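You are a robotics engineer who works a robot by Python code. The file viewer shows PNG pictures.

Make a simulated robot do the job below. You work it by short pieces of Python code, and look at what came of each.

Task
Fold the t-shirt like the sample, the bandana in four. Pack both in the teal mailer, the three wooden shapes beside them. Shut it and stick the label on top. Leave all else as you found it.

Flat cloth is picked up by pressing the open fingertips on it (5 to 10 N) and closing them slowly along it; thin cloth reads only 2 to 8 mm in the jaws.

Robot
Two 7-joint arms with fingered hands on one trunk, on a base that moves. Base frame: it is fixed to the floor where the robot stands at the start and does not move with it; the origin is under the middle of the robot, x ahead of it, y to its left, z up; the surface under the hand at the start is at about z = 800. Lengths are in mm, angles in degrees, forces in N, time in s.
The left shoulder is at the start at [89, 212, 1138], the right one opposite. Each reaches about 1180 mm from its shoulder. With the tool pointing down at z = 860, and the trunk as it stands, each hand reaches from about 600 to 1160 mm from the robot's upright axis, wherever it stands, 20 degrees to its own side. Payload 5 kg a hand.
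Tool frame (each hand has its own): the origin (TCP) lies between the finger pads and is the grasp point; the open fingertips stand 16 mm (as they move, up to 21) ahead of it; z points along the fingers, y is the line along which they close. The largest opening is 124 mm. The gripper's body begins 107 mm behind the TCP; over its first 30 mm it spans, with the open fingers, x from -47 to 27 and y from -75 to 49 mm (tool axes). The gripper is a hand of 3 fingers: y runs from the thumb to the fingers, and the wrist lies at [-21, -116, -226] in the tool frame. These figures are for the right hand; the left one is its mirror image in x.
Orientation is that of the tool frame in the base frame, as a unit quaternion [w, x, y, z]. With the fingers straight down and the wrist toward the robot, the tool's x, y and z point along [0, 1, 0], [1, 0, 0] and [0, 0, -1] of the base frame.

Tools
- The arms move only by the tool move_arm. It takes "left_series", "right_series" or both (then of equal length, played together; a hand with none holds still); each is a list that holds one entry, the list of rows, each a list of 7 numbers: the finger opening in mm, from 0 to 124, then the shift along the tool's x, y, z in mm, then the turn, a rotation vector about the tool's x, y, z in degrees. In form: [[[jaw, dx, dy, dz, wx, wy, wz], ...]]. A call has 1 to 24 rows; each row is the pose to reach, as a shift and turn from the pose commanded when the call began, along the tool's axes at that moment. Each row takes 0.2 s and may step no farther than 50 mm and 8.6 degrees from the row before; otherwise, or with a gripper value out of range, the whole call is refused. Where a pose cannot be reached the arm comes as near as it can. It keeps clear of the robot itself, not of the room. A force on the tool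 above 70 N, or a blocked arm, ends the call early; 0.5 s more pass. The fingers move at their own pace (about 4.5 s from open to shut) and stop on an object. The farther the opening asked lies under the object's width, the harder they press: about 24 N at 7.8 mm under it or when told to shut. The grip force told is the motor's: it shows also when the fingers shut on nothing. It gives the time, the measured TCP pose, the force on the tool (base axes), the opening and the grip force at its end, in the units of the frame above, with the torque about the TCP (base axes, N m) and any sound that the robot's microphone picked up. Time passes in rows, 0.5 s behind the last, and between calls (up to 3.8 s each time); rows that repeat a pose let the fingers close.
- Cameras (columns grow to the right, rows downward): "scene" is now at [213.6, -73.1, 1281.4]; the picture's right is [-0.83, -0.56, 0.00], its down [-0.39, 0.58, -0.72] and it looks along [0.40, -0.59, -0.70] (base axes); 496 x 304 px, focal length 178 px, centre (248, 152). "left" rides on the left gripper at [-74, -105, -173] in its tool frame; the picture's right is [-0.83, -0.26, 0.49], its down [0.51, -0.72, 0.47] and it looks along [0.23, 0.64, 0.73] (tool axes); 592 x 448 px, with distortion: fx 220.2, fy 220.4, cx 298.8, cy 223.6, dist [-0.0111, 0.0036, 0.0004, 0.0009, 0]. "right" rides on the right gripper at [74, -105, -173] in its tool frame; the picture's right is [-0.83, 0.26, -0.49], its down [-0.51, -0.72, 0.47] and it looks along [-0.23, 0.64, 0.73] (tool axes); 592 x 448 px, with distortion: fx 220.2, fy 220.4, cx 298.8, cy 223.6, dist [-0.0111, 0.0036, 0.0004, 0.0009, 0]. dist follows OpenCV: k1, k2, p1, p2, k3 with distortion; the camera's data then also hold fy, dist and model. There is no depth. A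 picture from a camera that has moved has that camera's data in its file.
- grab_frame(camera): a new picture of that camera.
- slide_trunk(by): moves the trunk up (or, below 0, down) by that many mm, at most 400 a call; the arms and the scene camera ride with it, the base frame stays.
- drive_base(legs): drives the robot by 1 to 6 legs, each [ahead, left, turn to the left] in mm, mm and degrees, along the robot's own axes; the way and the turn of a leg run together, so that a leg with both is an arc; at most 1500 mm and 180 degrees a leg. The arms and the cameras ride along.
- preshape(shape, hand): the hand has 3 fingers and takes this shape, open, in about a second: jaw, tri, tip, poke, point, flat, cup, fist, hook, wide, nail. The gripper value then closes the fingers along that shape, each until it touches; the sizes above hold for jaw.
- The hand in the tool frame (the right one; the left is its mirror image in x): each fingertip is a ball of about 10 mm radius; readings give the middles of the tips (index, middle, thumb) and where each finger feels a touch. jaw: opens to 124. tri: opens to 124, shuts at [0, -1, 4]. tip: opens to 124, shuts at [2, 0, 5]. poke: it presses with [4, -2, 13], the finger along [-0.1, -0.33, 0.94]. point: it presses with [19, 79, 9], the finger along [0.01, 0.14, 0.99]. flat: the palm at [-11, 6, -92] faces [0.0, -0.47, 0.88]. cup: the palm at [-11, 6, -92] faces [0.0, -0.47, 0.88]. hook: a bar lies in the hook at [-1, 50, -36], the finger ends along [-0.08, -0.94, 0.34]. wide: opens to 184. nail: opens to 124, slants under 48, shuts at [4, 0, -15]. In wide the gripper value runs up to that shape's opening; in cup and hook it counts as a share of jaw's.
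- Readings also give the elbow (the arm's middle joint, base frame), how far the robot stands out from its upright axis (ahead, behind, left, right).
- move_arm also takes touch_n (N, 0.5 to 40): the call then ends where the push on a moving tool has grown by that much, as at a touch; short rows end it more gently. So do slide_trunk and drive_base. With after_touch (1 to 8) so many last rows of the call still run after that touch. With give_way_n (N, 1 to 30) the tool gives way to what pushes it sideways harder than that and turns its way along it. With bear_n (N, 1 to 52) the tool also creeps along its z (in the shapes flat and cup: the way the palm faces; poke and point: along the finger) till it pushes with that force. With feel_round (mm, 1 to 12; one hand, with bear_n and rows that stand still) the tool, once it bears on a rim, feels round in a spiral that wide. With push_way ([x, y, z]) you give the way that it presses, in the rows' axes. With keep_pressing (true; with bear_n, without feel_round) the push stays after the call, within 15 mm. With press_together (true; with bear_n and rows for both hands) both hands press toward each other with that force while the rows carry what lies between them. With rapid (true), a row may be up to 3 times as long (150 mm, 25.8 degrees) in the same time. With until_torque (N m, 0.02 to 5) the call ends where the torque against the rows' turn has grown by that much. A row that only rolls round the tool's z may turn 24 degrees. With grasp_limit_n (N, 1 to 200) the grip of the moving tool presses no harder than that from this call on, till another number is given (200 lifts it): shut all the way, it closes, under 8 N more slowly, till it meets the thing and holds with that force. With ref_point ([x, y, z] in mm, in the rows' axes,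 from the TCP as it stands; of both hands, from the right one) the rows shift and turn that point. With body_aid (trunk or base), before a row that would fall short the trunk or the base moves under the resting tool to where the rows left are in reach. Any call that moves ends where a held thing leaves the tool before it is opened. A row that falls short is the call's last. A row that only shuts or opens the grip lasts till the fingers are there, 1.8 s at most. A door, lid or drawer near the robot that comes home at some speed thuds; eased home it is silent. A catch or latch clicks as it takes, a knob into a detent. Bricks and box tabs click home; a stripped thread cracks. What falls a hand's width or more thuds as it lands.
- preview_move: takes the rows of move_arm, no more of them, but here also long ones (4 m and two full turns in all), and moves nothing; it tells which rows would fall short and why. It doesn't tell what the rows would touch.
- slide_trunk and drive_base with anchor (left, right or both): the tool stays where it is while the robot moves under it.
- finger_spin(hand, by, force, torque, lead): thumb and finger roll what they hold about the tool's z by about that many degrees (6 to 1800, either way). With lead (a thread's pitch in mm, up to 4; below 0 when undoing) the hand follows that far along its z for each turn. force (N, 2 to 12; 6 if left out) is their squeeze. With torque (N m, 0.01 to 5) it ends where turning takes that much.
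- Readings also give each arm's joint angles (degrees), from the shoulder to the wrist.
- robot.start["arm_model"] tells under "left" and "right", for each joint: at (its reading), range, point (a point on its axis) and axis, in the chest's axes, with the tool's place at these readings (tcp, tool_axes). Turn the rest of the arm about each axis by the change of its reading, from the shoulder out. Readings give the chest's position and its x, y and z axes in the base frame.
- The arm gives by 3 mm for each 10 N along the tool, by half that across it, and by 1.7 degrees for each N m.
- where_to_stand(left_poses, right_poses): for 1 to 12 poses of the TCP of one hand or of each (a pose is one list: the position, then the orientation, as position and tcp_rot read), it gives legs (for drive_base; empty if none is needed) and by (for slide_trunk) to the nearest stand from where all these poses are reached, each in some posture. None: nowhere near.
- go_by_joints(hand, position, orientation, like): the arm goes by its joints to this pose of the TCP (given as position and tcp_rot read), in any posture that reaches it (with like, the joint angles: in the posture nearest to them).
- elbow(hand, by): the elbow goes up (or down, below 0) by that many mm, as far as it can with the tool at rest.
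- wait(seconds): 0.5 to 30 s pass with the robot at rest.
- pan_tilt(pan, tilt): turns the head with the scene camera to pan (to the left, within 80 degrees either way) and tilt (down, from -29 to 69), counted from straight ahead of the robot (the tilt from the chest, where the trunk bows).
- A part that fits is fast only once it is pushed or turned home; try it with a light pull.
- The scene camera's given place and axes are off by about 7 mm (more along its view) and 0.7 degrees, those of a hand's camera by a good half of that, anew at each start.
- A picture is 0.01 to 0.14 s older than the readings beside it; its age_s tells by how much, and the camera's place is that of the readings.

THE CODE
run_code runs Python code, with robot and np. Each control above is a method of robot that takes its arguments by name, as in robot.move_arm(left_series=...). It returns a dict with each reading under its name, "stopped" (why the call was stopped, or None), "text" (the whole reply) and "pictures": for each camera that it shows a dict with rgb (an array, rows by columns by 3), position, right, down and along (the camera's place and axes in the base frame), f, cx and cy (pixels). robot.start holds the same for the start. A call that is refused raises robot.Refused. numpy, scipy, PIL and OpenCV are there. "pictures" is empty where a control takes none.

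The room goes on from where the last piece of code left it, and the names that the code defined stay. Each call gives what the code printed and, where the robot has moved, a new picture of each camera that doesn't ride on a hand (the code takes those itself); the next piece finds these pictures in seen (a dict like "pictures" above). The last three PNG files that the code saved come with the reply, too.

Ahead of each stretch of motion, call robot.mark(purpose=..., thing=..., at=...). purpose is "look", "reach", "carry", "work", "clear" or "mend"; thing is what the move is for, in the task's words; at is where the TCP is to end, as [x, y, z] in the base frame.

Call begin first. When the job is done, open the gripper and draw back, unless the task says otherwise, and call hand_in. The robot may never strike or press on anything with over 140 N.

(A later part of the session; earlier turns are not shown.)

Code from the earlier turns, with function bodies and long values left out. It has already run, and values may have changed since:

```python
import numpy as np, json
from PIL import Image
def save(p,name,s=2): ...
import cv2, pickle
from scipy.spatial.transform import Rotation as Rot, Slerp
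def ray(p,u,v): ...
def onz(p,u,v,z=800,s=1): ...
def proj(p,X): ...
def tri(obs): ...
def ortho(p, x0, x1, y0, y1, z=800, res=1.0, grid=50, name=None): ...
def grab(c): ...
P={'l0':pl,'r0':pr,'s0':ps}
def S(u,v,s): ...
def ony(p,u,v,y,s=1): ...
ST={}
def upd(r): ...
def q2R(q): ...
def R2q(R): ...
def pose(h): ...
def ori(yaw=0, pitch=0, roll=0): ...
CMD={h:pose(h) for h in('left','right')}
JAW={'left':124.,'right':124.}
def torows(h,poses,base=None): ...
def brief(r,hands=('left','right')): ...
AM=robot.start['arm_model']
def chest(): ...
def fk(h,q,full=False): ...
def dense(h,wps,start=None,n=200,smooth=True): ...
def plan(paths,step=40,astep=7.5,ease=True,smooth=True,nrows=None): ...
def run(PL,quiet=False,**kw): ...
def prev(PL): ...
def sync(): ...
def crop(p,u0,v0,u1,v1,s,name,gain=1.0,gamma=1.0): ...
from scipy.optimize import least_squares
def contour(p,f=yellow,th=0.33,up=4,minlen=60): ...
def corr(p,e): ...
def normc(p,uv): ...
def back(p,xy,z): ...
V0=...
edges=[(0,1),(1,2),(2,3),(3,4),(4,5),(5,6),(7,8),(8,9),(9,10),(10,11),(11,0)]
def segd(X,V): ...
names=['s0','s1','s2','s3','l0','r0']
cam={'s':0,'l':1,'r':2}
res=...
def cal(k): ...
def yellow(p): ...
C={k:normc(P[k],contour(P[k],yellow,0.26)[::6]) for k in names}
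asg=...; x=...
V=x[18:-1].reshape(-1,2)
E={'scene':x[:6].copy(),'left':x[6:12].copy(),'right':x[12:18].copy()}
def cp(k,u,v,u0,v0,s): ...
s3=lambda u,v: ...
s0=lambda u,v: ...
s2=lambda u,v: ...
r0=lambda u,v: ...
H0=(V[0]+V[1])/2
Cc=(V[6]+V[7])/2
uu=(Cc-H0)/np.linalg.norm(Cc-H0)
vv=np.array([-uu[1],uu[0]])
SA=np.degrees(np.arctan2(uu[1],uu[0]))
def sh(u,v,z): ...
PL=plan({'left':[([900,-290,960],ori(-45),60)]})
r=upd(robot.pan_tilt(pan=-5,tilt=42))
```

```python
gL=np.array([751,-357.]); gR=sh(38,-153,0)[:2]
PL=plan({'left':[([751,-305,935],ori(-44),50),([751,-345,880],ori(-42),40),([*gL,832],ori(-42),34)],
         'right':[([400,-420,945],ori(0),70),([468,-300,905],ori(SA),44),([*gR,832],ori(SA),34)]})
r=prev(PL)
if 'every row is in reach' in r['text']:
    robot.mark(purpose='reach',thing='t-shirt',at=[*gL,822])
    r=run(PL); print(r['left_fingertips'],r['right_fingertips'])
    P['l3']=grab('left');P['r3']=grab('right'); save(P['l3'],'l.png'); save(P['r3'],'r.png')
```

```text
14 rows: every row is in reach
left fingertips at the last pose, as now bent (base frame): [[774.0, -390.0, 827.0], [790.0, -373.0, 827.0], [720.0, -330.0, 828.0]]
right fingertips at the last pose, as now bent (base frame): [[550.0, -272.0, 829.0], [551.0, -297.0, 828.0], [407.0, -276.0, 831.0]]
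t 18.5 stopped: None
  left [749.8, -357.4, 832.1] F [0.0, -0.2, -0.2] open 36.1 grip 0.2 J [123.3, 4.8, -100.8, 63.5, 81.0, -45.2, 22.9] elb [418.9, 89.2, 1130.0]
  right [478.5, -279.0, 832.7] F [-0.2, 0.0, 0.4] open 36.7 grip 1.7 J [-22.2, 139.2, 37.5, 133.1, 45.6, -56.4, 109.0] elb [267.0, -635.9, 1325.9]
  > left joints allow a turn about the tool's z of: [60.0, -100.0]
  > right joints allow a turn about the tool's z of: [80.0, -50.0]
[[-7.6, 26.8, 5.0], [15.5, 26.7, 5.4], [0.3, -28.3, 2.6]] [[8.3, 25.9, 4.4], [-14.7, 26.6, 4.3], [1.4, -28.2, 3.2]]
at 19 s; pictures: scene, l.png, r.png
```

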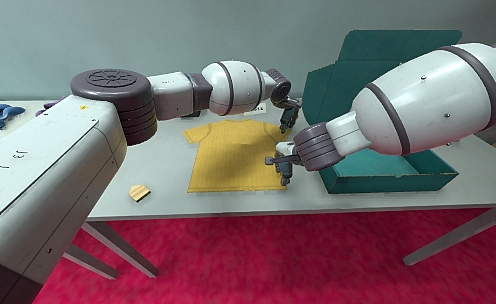

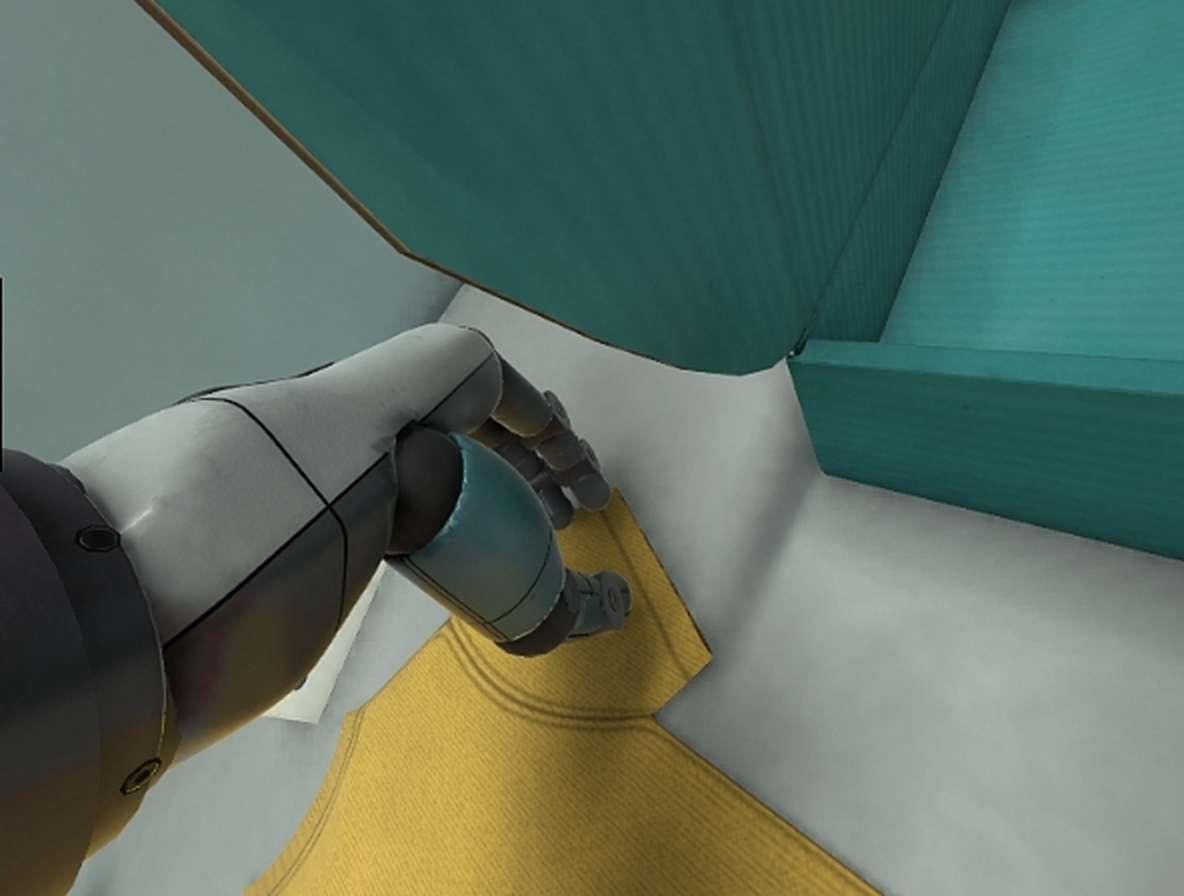

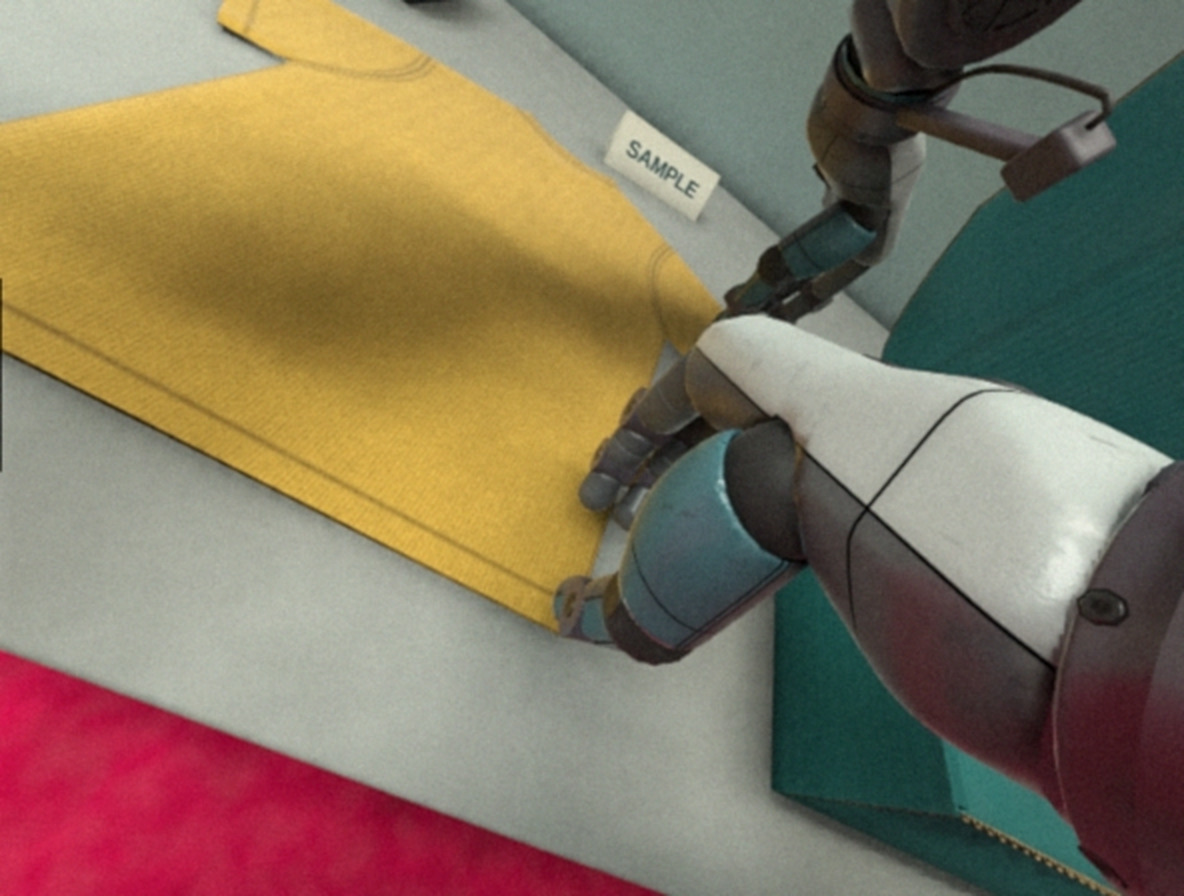

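```python
def still(h,jaws): return [[[float(j),0,0,0,0,0,0] for j in jaws]]
def hold(jl=None,jr=None,**kw):
    a={}
    if jl is not None: a['left_series']=still('left',jl); JAW['left']=jl[-1]
    if jr is not None: a['right_series']=still('right',jr); JAW['right']=jr[-1]
    r=upd(robot.move_arm(**a,**kw)); hs=[h for h,j in(('left',jl),('right',jr)) if j is not None]
    if 'bear_n' in kw or r['stopped']:
        for h in hs: CMD[h]=(pose(h)[0],CMD[h][1])
    brief(r,hs); return r
r=hold([34]*8,[34]*8,bear_n=7)
print(r['text'])
```

```text
t 20.5 stopped: None
  left [749.9, -357.0, 812.7] F [0.8, -0.6, 5.7] open 36.1 grip 0.0 J [121.7, 4.6, -100.9, 62.8, 79.7, -44.2, 22.9] elb [419.1, 86.8, 1115.9]
  right [478.5, -278.1, 815.7] F [-0.7, -0.4, 6.0] open 35.0 grip 0.1 J [-24.6, 139.5, 37.3, 132.6, 42.9, -56.5, 110.3] elb [275.0, -634.1, 1314.0]
  > left joints allow a turn about the tool's z of: [50.0, -100.0]
  > right joints allow a turn about the tool's z of: [80.0, -60.0]
time: 20.5
left_position: [749.9, -357.0, 812.7]
left_tcp_rot: [0.002, 0.914, 0.406, 0.001]
left_wrist_force: [0.8, -0.6, 5.7]
left_mean force: [0.39, -0.12, 0.9]
left_torque: [-0.04, 0.04, -0.02]
left_opening: 36.1
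left_grip_force: 0.0
left_shape: jaw
left_fingertips: [[-7.6, 26.8, 5.0], [14.9, 27.2, 4.5], [0.3, -28.3, 2.6]]
left_joint angles: [121.7, 4.6, -100.9, 62.8, 79.7, -44.2, 22.9]
left_elbow: [419.1, 86.8, 1115.9]
right_position: [478.5, -278.1, 815.7]
right_tcp_rot: [0.0, 0.716, 0.698, -0.001]
right_wrist_force: [-0.7, -0.4, 6.0]
right_mean force: [0.22, -0.06, 0.82]
right_torque: [-0.01, 0.08, -0.01]
right_opening: 35.0
right_grip_force: 0.1
right_shape: jaw
right_fingertips: [[8.3, 25.9, 4.4], [-15.5, 27.0, 5.3], [0.2, -28.5, 2.1]]
right_joint angles: [-24.6, 139.5, 37.3, 132.6, 42.9, -56.5, 110.3]
right_elbow: [275.0, -634.1, 1314.0]
left joints allow a turn about the tool's z of: [50.0, -100.0]
right joints allow a turn about the tool's z of: [80.0, -60.0]
trunk travel left (down, up): [-330.0, 234.0]
robot x, y, heading: [-144.3, -128.9, 0.1]
stands out: [980.0, 290.0, 300.0, 600.0]
chest position: [-78.3, -127.6, 1149.6]
chest axes: [[0.834, -0.0003, -0.5517], [0.0002, 1.0, -0.0002], [0.5517, 0.0, 0.834]]
head pan, tilt: [-5.1, 42.1]
at 21 s; pictures: scene
```

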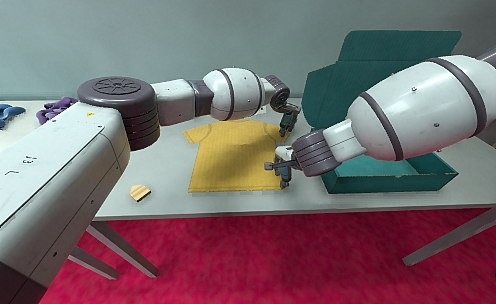

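```python
j=[30,26,22,18,14,10,6,2,0,0,0]
r=hold(j,j,bear_n=7)
print(r['left_fingertips'],r['right_fingertips'])
P['l3']=grab('left');P['r3']=grab('right'); crop(P['l3'],200,170,420,400,4,'l.png',1.2); crop(P['r3'],170,170,390,400,4,'r.png',1.2)
```

```text
t 24.7 stopped: None
  left [749.8, -356.9, 811.2] F [0.4, 1.2, 7.9] open 6.7 grip 23.5 J [121.5, 4.6, -100.8, 62.8, 79.4, -44.0, 23.0] elb [419.0, 87.0, 1115.0]
  right [478.7, -278.4, 814.7] F [0.7, -1.3, 8.4] open 5.0 grip 23.7 J [-24.8, 139.3, 37.3, 132.6, 42.2, -56.8, 110.7] elb [276.0, -635.2, 1310.9]
  > left joints allow a turn about the tool's z of: [50.0, -100.0]
  > right joints allow a turn about the tool's z of: [80.0, -60.0]
[[-9.6, 12.5, 4.5], [16.1, 8.7, 2.5], [-1.3, -5.4, 0.9]] [[8.5, 10.3, 3.6], [-15.2, 8.3, 2.9], [0.6, -6.4, 1.0]]
at 25 s; pictures: scene, l.png, r.png
```

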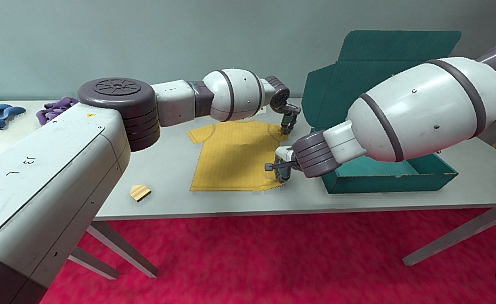

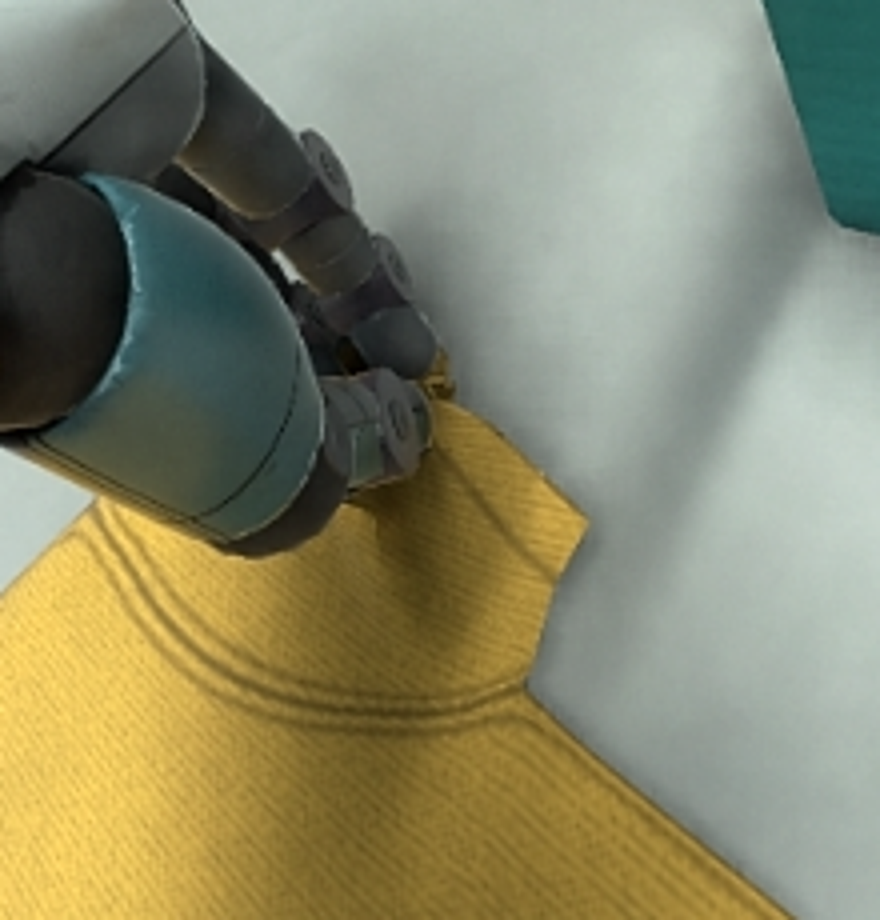

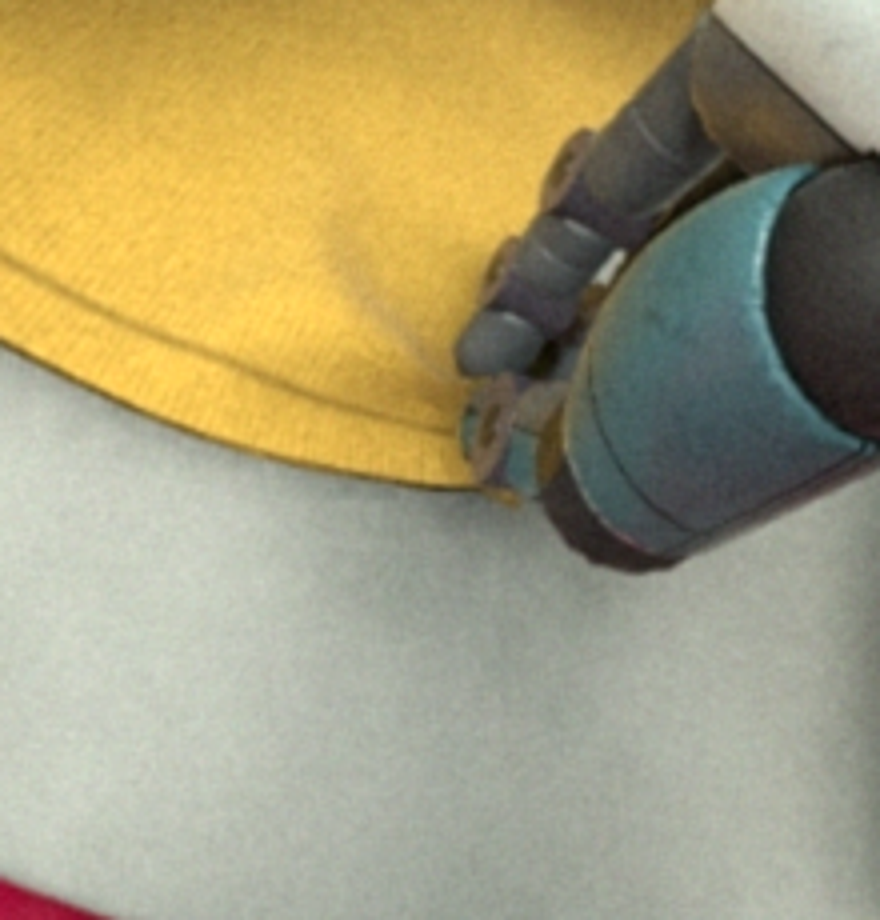

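```python
def uv(p): d=np.array(p[:2])-H0; return np.array([d@uu,d@vv])
def arc(g,z0,v1,z1,yaw0,yaw1,roll1,th,k=0.85,du=0):
    out=[]
    for t in th:
        c=(1-np.cos(np.radians(t)))/2; R=abs(v1-g[1])/2
        out.append((sh(g[0]+du*c,g[1]+(v1-g[1])*c,z0+(z1-z0)*c+k*R*np.sin(np.radians(t))),ori(yaw0+(yaw1-yaw0)*t/180,0,roll1*min(1,t/150)),0))
    return out
gl=uv(pose('left')[0]); gr=uv(pose('right')[0]); print(gl,gr)
th=np.r_[8,np.arange(18,171,10.5),180]
FL=arc(gl,812,38,830,-42,25,-45,th); FR=arc(gr,815,-31,830,SA,SA,-45,th)
PL={'left':FL,'right':FR}
r=prev(PL)
if 'every row is in reach' in r['text']:
    robot.mark(purpose='work',thing='t-shirt',at=list(FL[-1][0]))
    r=run({'left':FL[:12],'right':FR[:12]})
    P['l3']=grab('left');P['r3']=grab('right'); save(P['l3'],'l.png'); save(P['r3'],'r.png'); crop(grab('scene'),170,80,330,210,6,'s.png')
```

```text
[ 310.4 -223.1] [  37.1 -152.6]
17 rows: right hand would fall short: row 10, 11, 12, 13, 14, 15, 16, 17 (row 10: joint 1, 2, 6 at its end (1 is at the shoulder); short by 12.0 mm and 3.0 degrees; another posture of the arm reaches the last pose; with body_aid the robot looks for a place from which the rows are in reach)
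left fingertips at the last pose, as now bent (base frame): [[774.0, -100.0, 828.0], [762.0, -84.0, 812.0], [754.0, -100.0, 825.0]]
right fingertips at the last pose, as now bent (base frame): [[494.0, -154.0, 817.0], [490.0, -170.0, 835.0], [476.0, -157.0, 825.0]]
at 25 s; pictures: scene
```

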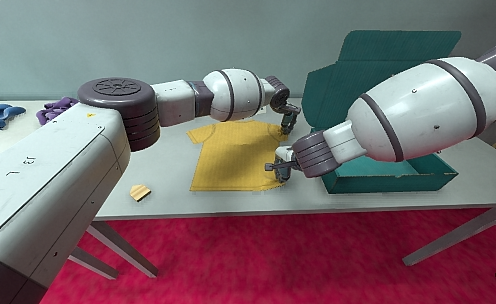

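```python
def lims(h): a=np.array(AM[h]['range']); return a[:,0],a[:,1]
def ik(h,p,R,q0,wq=0.02,elz=None,off=np.zeros(3)):
    lo,hi=lims(h); q0=np.clip(np.array(q0,float),lo+1e-3,hi-1e-3); Rm=R.as_matrix()
    def f(q):
        pp,RR,pts=fk(h,q,True)
        e=np.r_[pp+off-p,Rot.from_matrix(RR@Rm.T).as_rotvec(degrees=True)*5,(q-q0)*wq]
        if elz is not None: e=np.r_[e,(pts[3][2]+off[2]-elz)*0.05]
        return e
    s=least_squares(f,q0,bounds=(lo,hi),max_nfev=60); e=f(s.x)
    return s.x,np.linalg.norm(e[:3]),np.linalg.norm(e[3:6])/5
q=np.array(ST['right_joint angles']); p,R=pose('right')
for ez in range(1350,850,-50):
    q,e1,e2=ik('right',p,R,q,elz=ez); print(ez,q,round(e1,1),round(e2,1),fk('right',q,True)[2][3])
print()
rng=np.random.default_rng(0); lo,hi=lims('right')
for i in range(14):
    q,e1,e2=ik('right',FR[-1][0],FR[-1][1],rng.uniform(lo,hi),wq=0.002)
    if e1<2: print(q,round(e1,1),round(e2,1),fk('right',q,True)[2][3])
```

```text
1350 [-20.4 144.4  31.3 132.6  41.  -52.4 116.9] 0.0 0.0 [ 279.3 -602.5 1349.4]
1300 [-26.3 137.9  39.2 132.6  42.4 -58.1 109.1] 0.0 0.0 [ 272.  -643.2 1300.8]
1250 [-33.5 132.6  48.3 132.6  42.9 -63.5 102.5] 0.0 0.0 [ 263.3 -673.6 1250.8]
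1200 [-42.  128.4  58.4 132.6  42.7 -68.5  96.5] 0.0 0.0 [ 253.8 -695.  1200.8]
1150 [-51.9 125.5  69.8 132.6  42.1 -73.3  91. ] 0.0 0.0 [ 243.5 -709.  1151. ]
1100 [-62.9 124.   82.3 132.6  41.  -77.8  85.7] 0.0 0.0 [ 232.6 -716.1 1101.1]
1050 [-66.  123.8  85.8 132.6  40.6 -79.1  84.2] 0.0 0.0 [ 229.5 -716.9 1087.3]
1000 [-66.  123.8  85.8 132.6  40.6 -79.1  84.3] 0.0 0.0 [ 229.5 -716.9 1087.3]
950 [-66.  123.8  85.8 132.6  40.6 -79.1  84.3] 0.1 0.0 [ 229.5 -716.9 1087.3]
900 [-66.  123.8  85.8 132.6  40.6 -79.1  84.3] 0.1 0.0 [ 229.6 -716.8 1087.3]

[  48.6  -17.3  -32.4  114.3  -63.8 -104.8  -15.2] 0.0 0.0 [  85.4 -178.7  711. ]
[ 128.9   13.5 -112.6  114.3 -125.2  115.   -94.6] 0.0 0.0 [ 410.2 -418.3 1169.8]
[ 132.    12.1 -115.7  114.3 -122.3  112.1  -92.5] 0.0 0.0 [ 409.7 -408.1 1193.4]
[ 132.3   12.  -116.   114.3 -122.   111.8  -92.3] 0.0 0.0 [ 409.6 -407.  1195.7]
[ 130.7   12.7 -114.3  114.3   56.5 -113.4   86.6] 0.0 0.0 [ 410.1 -412.8 1183.1]
at 25 s; pictures: none, as the robot has not moved
```

```python
for yaw1,roll in [(SA,-30),(SA,-22),(20,-40),(30,-45),(15,-30),(-20,-35)]:
    FR=arc(gr,815,-31,830,SA,yaw1,roll,th); print(yaw1,roll); r=robot.preview_move(right_series=[torows('right',FR)]); print(r['text'].split('\n')[0][:200])
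```

```text
-1.693589797502311 -30
right hand would fall short: row 11, 12, 13, 14, 15, 16, 17 (row 11: joint 2 at its end (1 is at the shoulder); short by 3.0 mm and 1.0 degrees; another posture of the arm reaches the last pose; with 
-1.693589797502311 -22
right hand would fall short: row 13, 14, 15, 16, 17 (row 13: joint 2 at its end (1 is at the shoulder); short by 9.0 mm and 1.0 degrees; another posture of the arm reaches the last pose; with body_aid
20 -40
right hand would fall short: row 12, 13, 14, 15, 16, 17 (row 12: joint 2 at its end (1 is at the shoulder); short by 12.0 mm and 4.0 degrees; another posture of the arm reaches the last pose; with bod
30 -45
right hand would fall short: row 12, 13, 14, 15, 16, 17 (row 12: joint 1, 2 at its end (1 is at the shoulder); short by 11.0 mm and 4.0 degrees; another posture of the arm reaches the last pose; with 
15 -30
right hand would fall short: row 13, 14, 15, 16, 17 (row 13: joint 2 at its end (1 is at the shoulder); short by 9.0 mm and 2.0 degrees; another posture of the arm reaches the last pose; with body_aid
-20 -35
right hand would fall short: row 10, 11, 12, 13, 14, 15, 16, 17 (row 10: joint 2, 6 at its end (1 is at the shoulder); short by 10.0 mm and 2.0 degrees; another posture of the arm reaches the last pos
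at 25 s; pictures: scene
```

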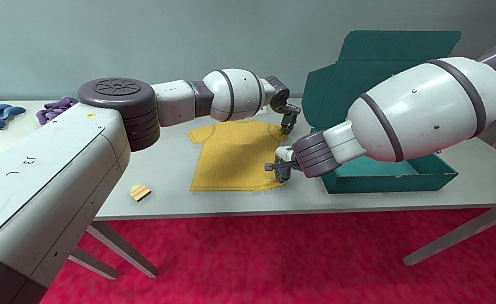

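```python
def follow(h,poses,off=(0,0,0),q=None,verbose=False):
    off=np.array(off,float); q=np.array(ST[h+'_joint angles'] if q is None else q); worst=0; lo,hi=lims(h); marg=1e3
    for p,R,*_ in poses:
        q,e1,e2=ik(h,np.array(p,float),R,q,off=off); worst=max(worst,e1,e2*5); marg=min(marg,np.min(np.minimum(q-lo,hi-q)))
        if verbose: print(q,round(e1,1))
    return round(worst,1),round(marg,1),q
FR=arc(gr,815,-31,830,SA,SA,-42,th)
for off in [(0,0,0),(0,100,0),(0,160,0),(0,220,0),(-80,100,0),(-80,160,0),(0,0,100),(0,100,100),(0,0,200)]:
    print(off,follow('right',[pose('right')]+FR,off),follow('left',[pose('left')]+FL,off))
for roll in (-15,-10,0):
    r=robot.preview_move(right_series=[torows('right',arc(gr,815,-31,830,SA,SA,roll,th))]); print(roll,r['text'].split('\n')[0][:150])
```

```text
(0, 0, 0) (np.float64(65.8), np.float64(0.0), array([ -66. ,  147. ,   85.7,  126.1,   37. , -113. ,   71. ])) (np.float64(0.0), np.float64(27.6), array([105.6,  39.8, -85.1,  96.8,  30. , -46.5, 118.5]))
(0, 100, 0) (np.float64(11.6), np.float64(0.0), array([ -59.7,  147. ,   76.6,  124.6,   40.4, -115. ,   74.2])) (np.float64(0.0), np.float64(14.7), array([107.2,  30. , -87.3,  93.5,  26.8, -51.6, 124.2]))
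(0, 160, 0) (np.float64(0.0), np.float64(0.0), array([ -44.1,  147. ,   58.2,  126.6,   47.8, -104.7,   83.2])) (np.float64(0.0), np.float64(4.6), array([108.5,  23.8, -89.2,  90.3,  25.9, -53.8, 127.4]))
(0, 220, 0) (np.float64(0.0), np.float64(0.0), array([-31.3, 147. ,  42. , 129. ,  49.3, -92.5,  88.1])) (np.float64(18.9), np.float64(0.0), array([106.2,  17.2, -85.9,  86. ,  24.2, -56.8, 125.9]))
(-80, 100, 0) (np.float64(12.9), np.float64(0.0), array([ -66. ,  147. ,   85.4,  114.7,   33. , -112.2,   61.9])) (np.float64(120.3), np.float64(0.0), array([114. , -10. , -79.1,   2. ,  96.2, -41.1,  36.4]))
(-80, 160, 0) (np.float64(0.0), np.float64(0.0), array([ -47.4,  147. ,   62.7,  115.6,   45. , -100.6,   73.5])) (np.float64(32.1), np.float64(0.0), array([112.4,  18.4, -92.8,  74.9,  32.8, -44.1, 122.9]))
(0, 0, 100) (np.float64(73.4), np.float64(0.0), array([ -66. ,  147. ,   74.7,  123.1,   33.7, -103.6,   77.6])) (np.float64(0.0), np.float64(25.4), array([ 93.6,  37. , -79.2,  91. ,  21.4, -42.3, 117. ]))
(0, 100, 100) (np.float64(19.1), np.float64(0.0), array([ -66. ,  147. ,   71.1,  121.1,   32.4, -109.7,   77.4])) (np.float64(0.0), np.float64(11.9), array([ 96. ,  27.7, -82.6,  87.7,  17.8, -47.4, 122.8]))
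(0, 0, 200) (np.float64(91.0), np.float64(0.0), array([-66. , 147. ,  65. , 119.4,  30.4, -92.8,  83.5])) (np.float64(0.0), np.float64(21.6), array([ 82.1,  32.2, -71.3,  82.3,  14.1, -36.3, 112.8]))
-15 right hand would fall short: row 15, 16, 17 (row 15: joint 1, 2 at its end (1 is at the shoulder); short by 9.0 mm and 1.0 degrees; another posture of
-10 every row is in reach
0 every row is in reach
at 25 s; pictures: scene
```

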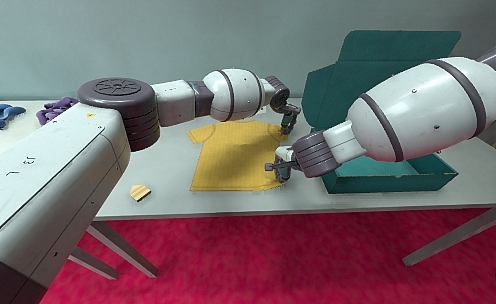

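```python
FR=arc(gr,815,-31,830,SA,SA,-10,th)
r=prev({'left':FL,'right':FR})
robot.mark(purpose='work',thing='t-shirt',at=list(FL[-1][0]))
r=run({'left':FL[:12],'right':FR[:12]})
def look(hs=('left','right'),sc=(170,80,330,210)):
    for h in hs: P[h[0]+'_']=grab(h); save(P[h[0]+'_'],h[0]+'.png')
    P['s_']=grab('scene')
    if sc: crop(P['s_'],*sc,6,'s.png')
look()
```

```text
17 rows: every row is in reach
left fingertips at the last pose, as now bent (base frame): [[774.0, -100.0, 828.0], [762.0, -84.0, 812.0], [754.0, -100.0, 825.0]]
right fingertips at the last pose, as now bent (base frame): [[494.0, -149.0, 821.0], [490.0, -172.0, 826.0], [476.0, -156.0, 825.0]]
t 28.4 stopped: None
  left [757.3, -155.5, 913.0] F [0.4, -0.2, -0.4] open 6.4 grip 23.7 J [121.4, 35.1, -94.0, 90.0, 63.6, -39.1, 84.3] elb [351.0, 328.8, 1121.9]
  right [481.6, -184.6, 865.9] F [0.5, -0.1, -0.2] open 4.5 grip 23.8 J [-38.1, 145.9, 63.4, 129.1, 54.9, -80.6, 100.5] elb [336.9, -581.0, 1255.1]
  > left joints allow a turn about the tool's z of: [20.0, -160.0]
  > right joints allow a turn about the tool's z of: [20.0, -140.0]
at 31 s; pictures: scene, l.png, r.png, s.png
```

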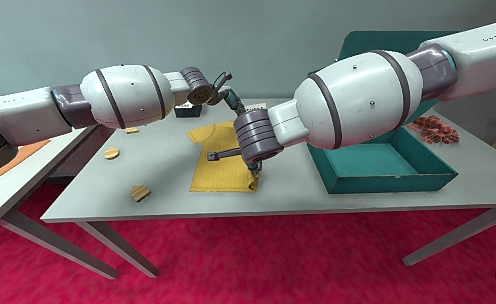

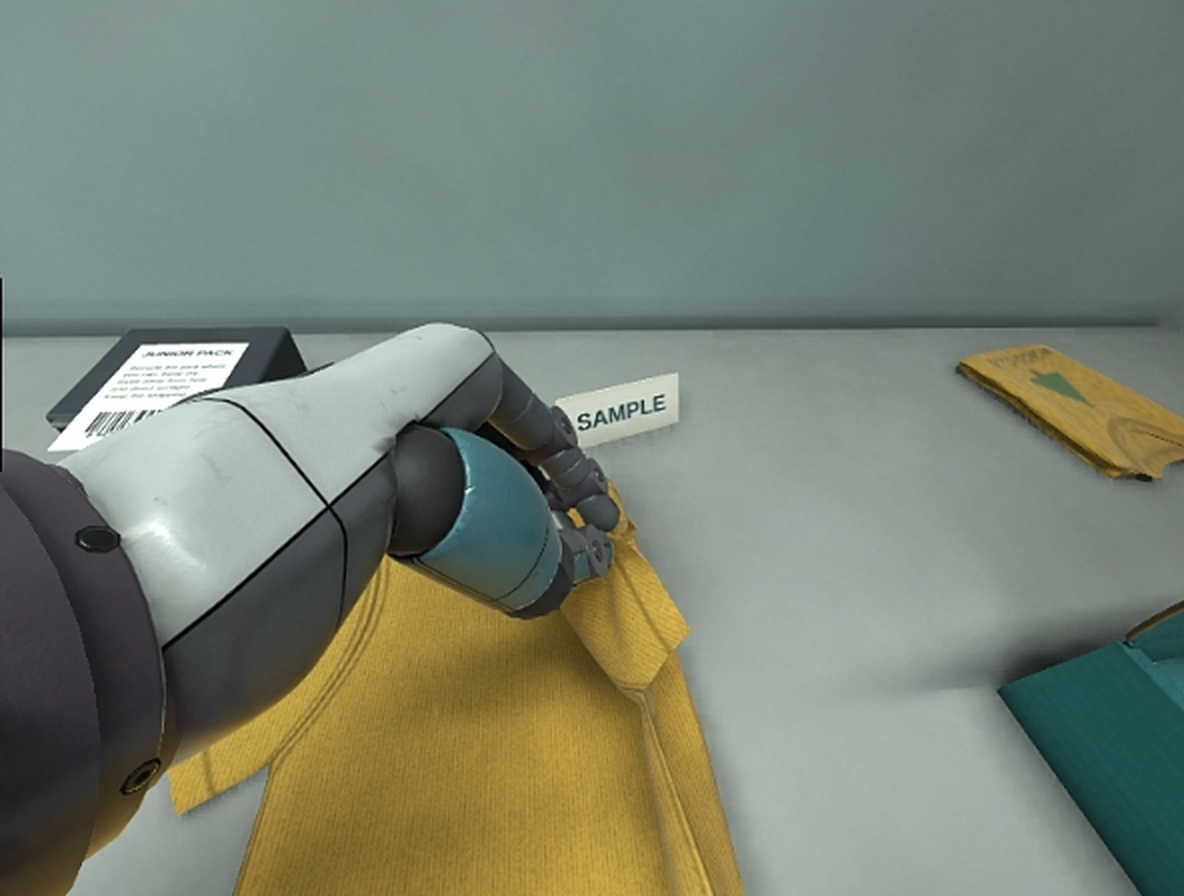

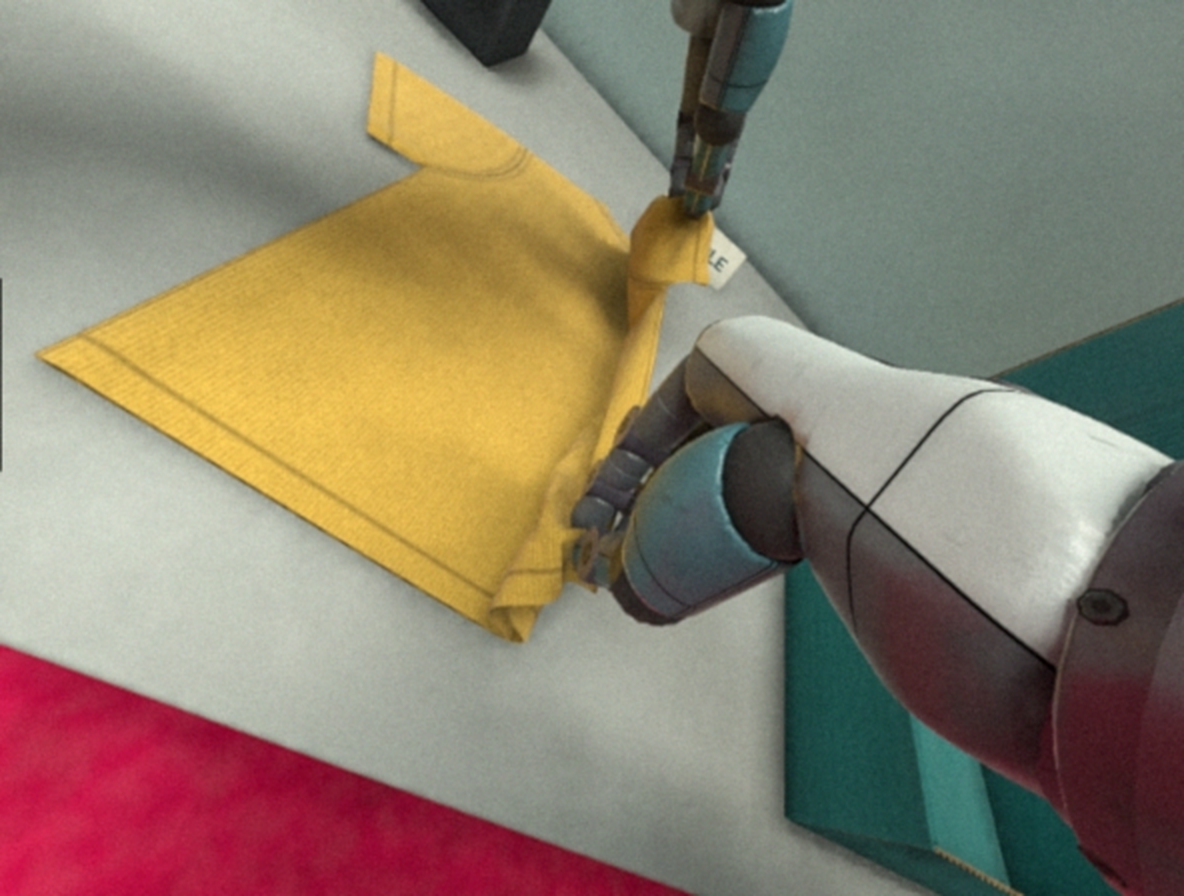

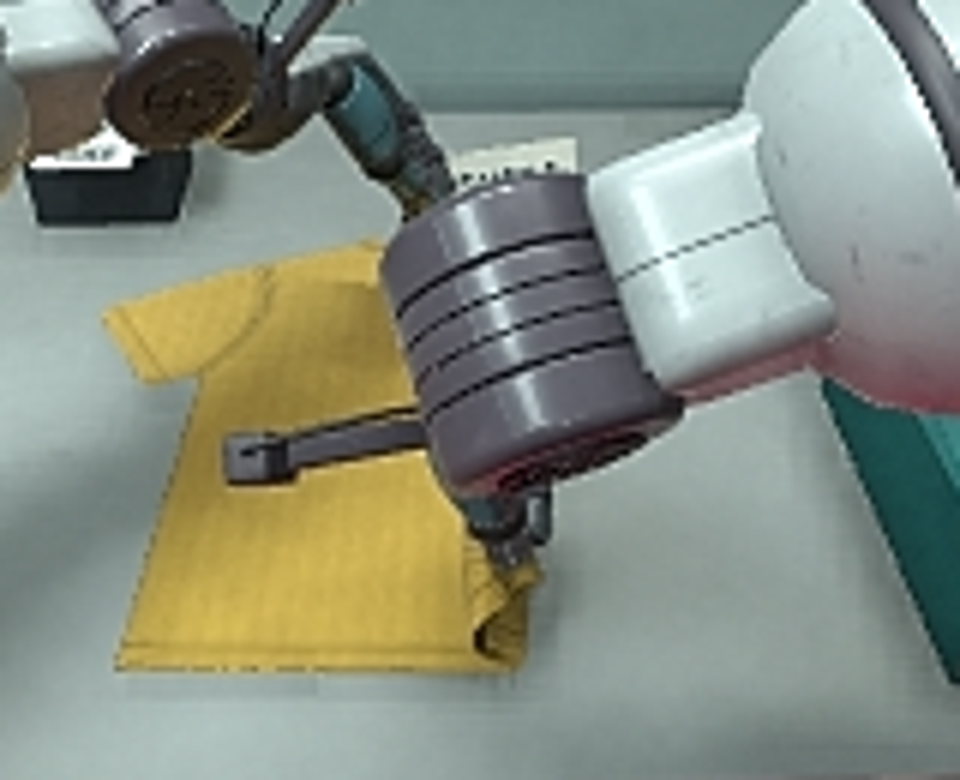

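```python
def shortho(p,z=803,u0=-40,u1=480,v0=-200,v1=280,res=0.6,name=None,lines=(-88,0,88)):
    us=np.arange(u1,u0,-res); vs=np.arange(v1,v0,-res); U,W=np.meshgrid(us,vs,indexing='ij')
    XY=H0+U[...,None]*uu+W[...,None]*vv
    q=proj(p,np.c_[XY.reshape(-1,2),np.full(U.size,z)]); q=np.nan_to_num(q,nan=-1e4).astype(np.float32).reshape(U.shape+(2,))
    im=np.ascontiguousarray(cv2.remap(p['rgb'],q[...,0],q[...,1],cv2.INTER_CUBIC)); ov=im.copy()
    for v in lines: c=int((v1-v)/res); cv2.line(ov,(c,0),(c,im.shape[0]),(255,0,0),1)
    for u in range(0,int(u1),50): r_=int((u1-u)/res); cv2.line(ov,(0,r_),(im.shape[1],r_),(255,255,255),1); cv2.putText(im,str(u),(2,r_-2),0,0.4,(255,255,255),1)
    for v in range(-300,300,50):
        c=int((v1-v)/res); cv2.line(ov,(c,0),(c,im.shape[0]),(255,255,255),1); cv2.putText(im,str(v),(c+2,12),0,0.4,(255,255,255),1)
    im=cv2.addWeighted(ov,0.35,im,0.65,0)
    if name: Image.fromarray(im).save(name)
    return im
def three(z=805,name='o0.png',ks=('s_','l_','r_'),**kw):
    Image.fromarray(np.hstack([shortho(cal(k),z,**kw) for k in ks])).save(name)
three(res=0.8,v0=-170,v1=270)
```

```text
at 31 s; pictures: o0.png
```

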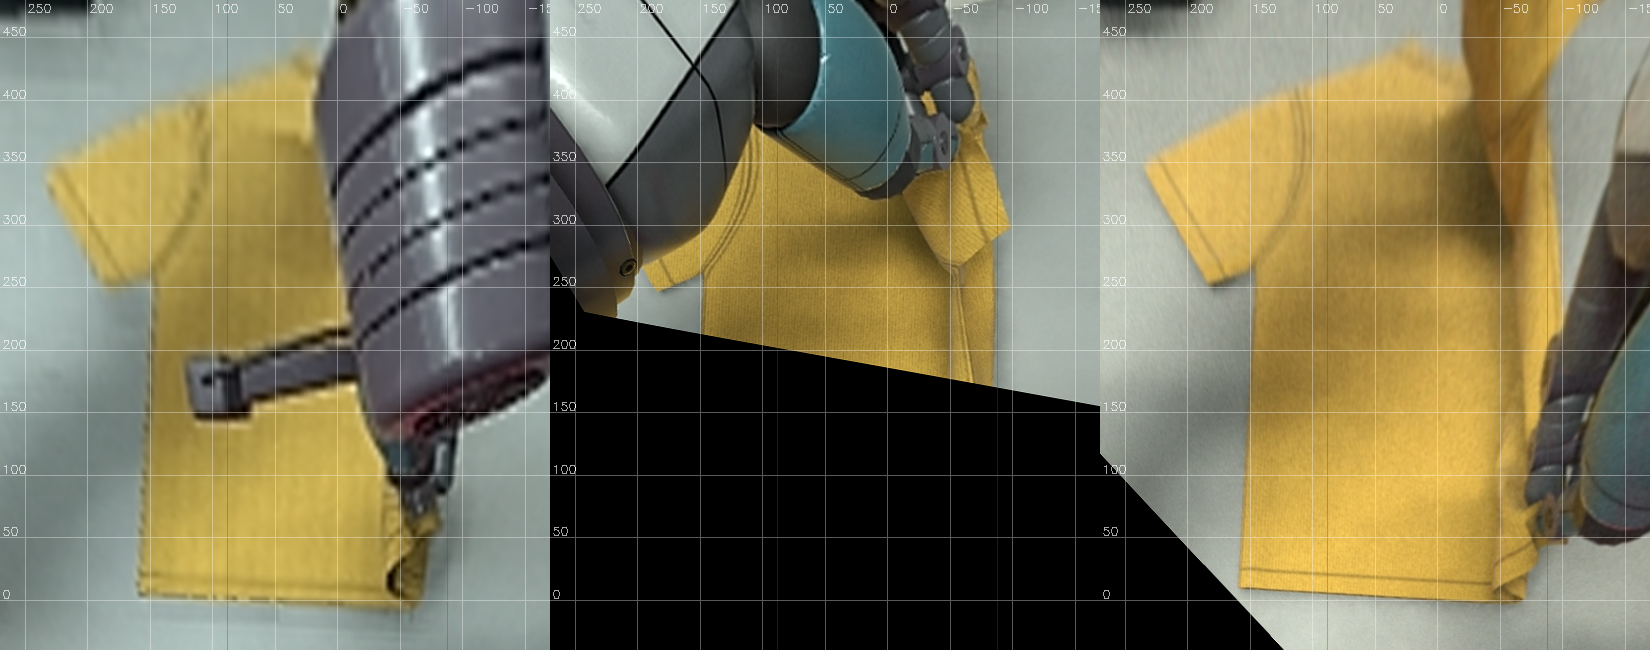

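```python
def uvz(X): return np.r_[uv(X),X[2]]
for a,b in [((520,668),(522,642)),((476,630),(490,612)),((543,572),(597,590))]:
    X,e=tri([cp('s_',*a,170,80,6),cp('r_',*b,0,0,2)]); print(uvz(X),np.round(e,1))
crop(P['r_'],225,210,335,335,8,'r.png',1.2)
def seg(h,p1,R1,n=6):
    return [(p,R,0) for p,R,j in zip(*dense(h,[(p1,R1)],n=n)[:3])]
for roll in(-45,-55,-62):
  for off in [(0,160,0),(0,220,0),(0,280,0),(40,220,0)]:
    print(roll,off,follow('right',seg('right',sh(37,-50,845),ori(SA,0,roll)),off),follow('left',seg('left',sh(310,-12,840),ori(25,0,-60)),off)[:2])
```

```text
[ -1.7 -65.7 804.5] [2.7 2.7]
[ -0.8 -37.2 832.3] [2.9 2.9]
[ 26.3 -77.  848.4] [0.7 0.7]
-45 (0, 160, 0) (np.float64(0.0), np.float64(0.0), array([ -40.8,  147. ,   55.3,  127.6,   48.9, -105. ,   82.4])) (np.float64(0.0), np.float64(35.5))
-45 (0, 220, 0) (np.float64(0.0), np.float64(6.4), array([ -36.7,  140.6,   49.3,  129.8,   45.2, -100.3,   80.2])) (np.float64(0.0), np.float64(33.0))
-45 (0, 280, 0) (np.float64(0.0), np.float64(11.2), array([-37.8, 130.6,  50. , 131. ,  38.5, -98.8,  72.7])) (np.float64(0.0), np.float64(28.9))
-45 (40, 220, 0) (np.float64(0.0), np.float64(5.0), array([ -37.7,  139.3,   49.9,  135.1,   44.7, -104.3,   82.9])) (np.float64(0.0), np.float64(30.4))
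-55 (0, 160, 0) (np.float64(9.2), np.float64(0.0), array([ -48.2,  147. ,   60.7,  125.7,   43.2, -115. ,   73.9])) (np.float64(0.0), np.float64(35.5))
-55 (0, 220, 0) (np.float64(0.0), np.float64(0.2), array([ -38. ,  146.8,   47. ,  127.6,   45.8, -107.1,   79.3])) (np.float64(0.0), np.float64(33.0))
-55 (0, 280, 0) (np.float64(0.0), np.float64(8.7), array([ -39.2,  136.7,   47.6,  129.3,   37.7, -106.3,   72.2])) (np.float64(0.0), np.float64(28.9))
-55 (40, 220, 0) (np.float64(0.0), np.float64(1.3), array([ -39.2,  145.7,   47.8,  132.8,   45.7, -111.4,   82.4])) (np.float64(0.0), np.float64(30.4))
-62 (0, 160, 0) (np.float64(28.2), np.float64(0.0), array([ -47.5,  147. ,   58.6,  125.4,   41.5, -115. ,   70.2])) (np.float64(0.0), np.float64(35.5))
-62 (0, 220, 0) (np.float64(2.1), np.float64(0.0), array([ -43.4,  147. ,   50.7,  126. ,   41.9, -115. ,   73.8])) (np.float64(0.0), np.float64(33.0))
-62 (0, 280, 0) (np.float64(0.0), np.float64(3.8), array([ -40.3,  140.8,   45.7,  127.8,   37.3, -111.2,   71.6])) (np.float64(0.0), np.float64(28.9))
-62 (40, 220, 0) (np.float64(9.2), np.float64(0.0), array([ -40.9,  147. ,   47.6,  131.5,   44.4, -115. ,   79. ])) (np.float64(0.0), np.float64(30.4))
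at 31 s; pictures: r.png
```

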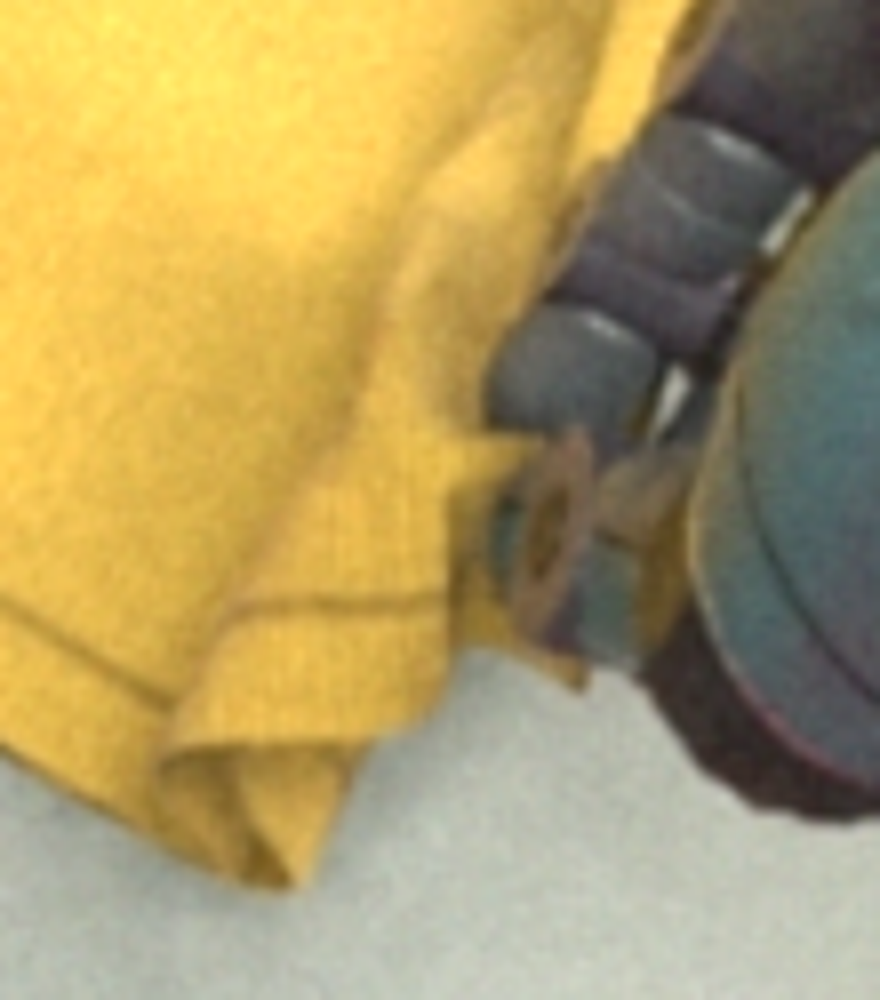

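```python
robot.mark(purpose='work',thing='t-shirt',at=list(sh(310,-10,845)))
r=upd(robot.drive_base(legs=[[0,240,0]],anchor='both')); brief(r); sync(); print(r['robot x, y, heading'])
PL=plan({'left':[(sh(310,-8,885),ori(15,0,-50),0),(sh(310,-5,850),ori(25,0,-60),0)],'right':[(sh(35,-54,858),ori(SA,0,-32),0),(sh(33,-50,848),ori(SA,0,-55),0)]},step=20,astep=7)
r=prev(PL)
if 'every row is in reach' in r['text']:
    r=run(PL)
look(sc=(230,80,390,210))
```

```text
t 37.2 stopped: None
  left [756.7, -154.6, 913.1] F [0.4, 0.0, -0.3] open 3.1 grip 23.5 J [120.3, 10.5, -92.3, 75.7, 54.5, -45.5, 96.6] elb [416.0, 375.9, 1109.8]
  right [482.0, -184.1, 865.8] F [0.3, 0.0, -0.5] open 4.5 grip 24.1 J [-30.0, 112.6, 52.8, 132.8, 49.3, -68.0, 74.7] elb [137.0, -530.1, 1213.0]
[-152.2, 112.4, -0.1]
8 rows: every row is in reach
left fingertips at the last pose, as now bent (base frame): [[768.0, -143.0, 856.0], [762.0, -132.0, 836.0], [750.0, -142.0, 847.0]]
right fingertips at the last pose, as now bent (base frame): [[488.0, -175.0, 839.0], [485.0, -188.0, 859.0], [471.0, -177.0, 847.0]]
t 40.6 stopped: None
  left [755.4, -140.3, 849.8] F [0.2, -0.3, -0.5] open 2.8 grip 23.7 J [100.4, 13.3, -82.1, 84.3, 9.0, -50.3, 139.3] elb [378.1, 399.1, 959.0]
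  right [477.7, -176.7, 847.4] F [1.3, -0.3, 0.2] open 4.5 grip 24.2 J [-35.9, 144.6, 44.6, 129.1, 44.6, -105.3, 78.8] elb [327.1, -356.2, 1258.0]
  > left joints allow a turn about the tool's z of: [60.0, -130.0]
  > right joints allow a turn about the tool's z of: [10.0, -120.0]
at 41 s; pictures: scene, l.png, r.png, s.png
```

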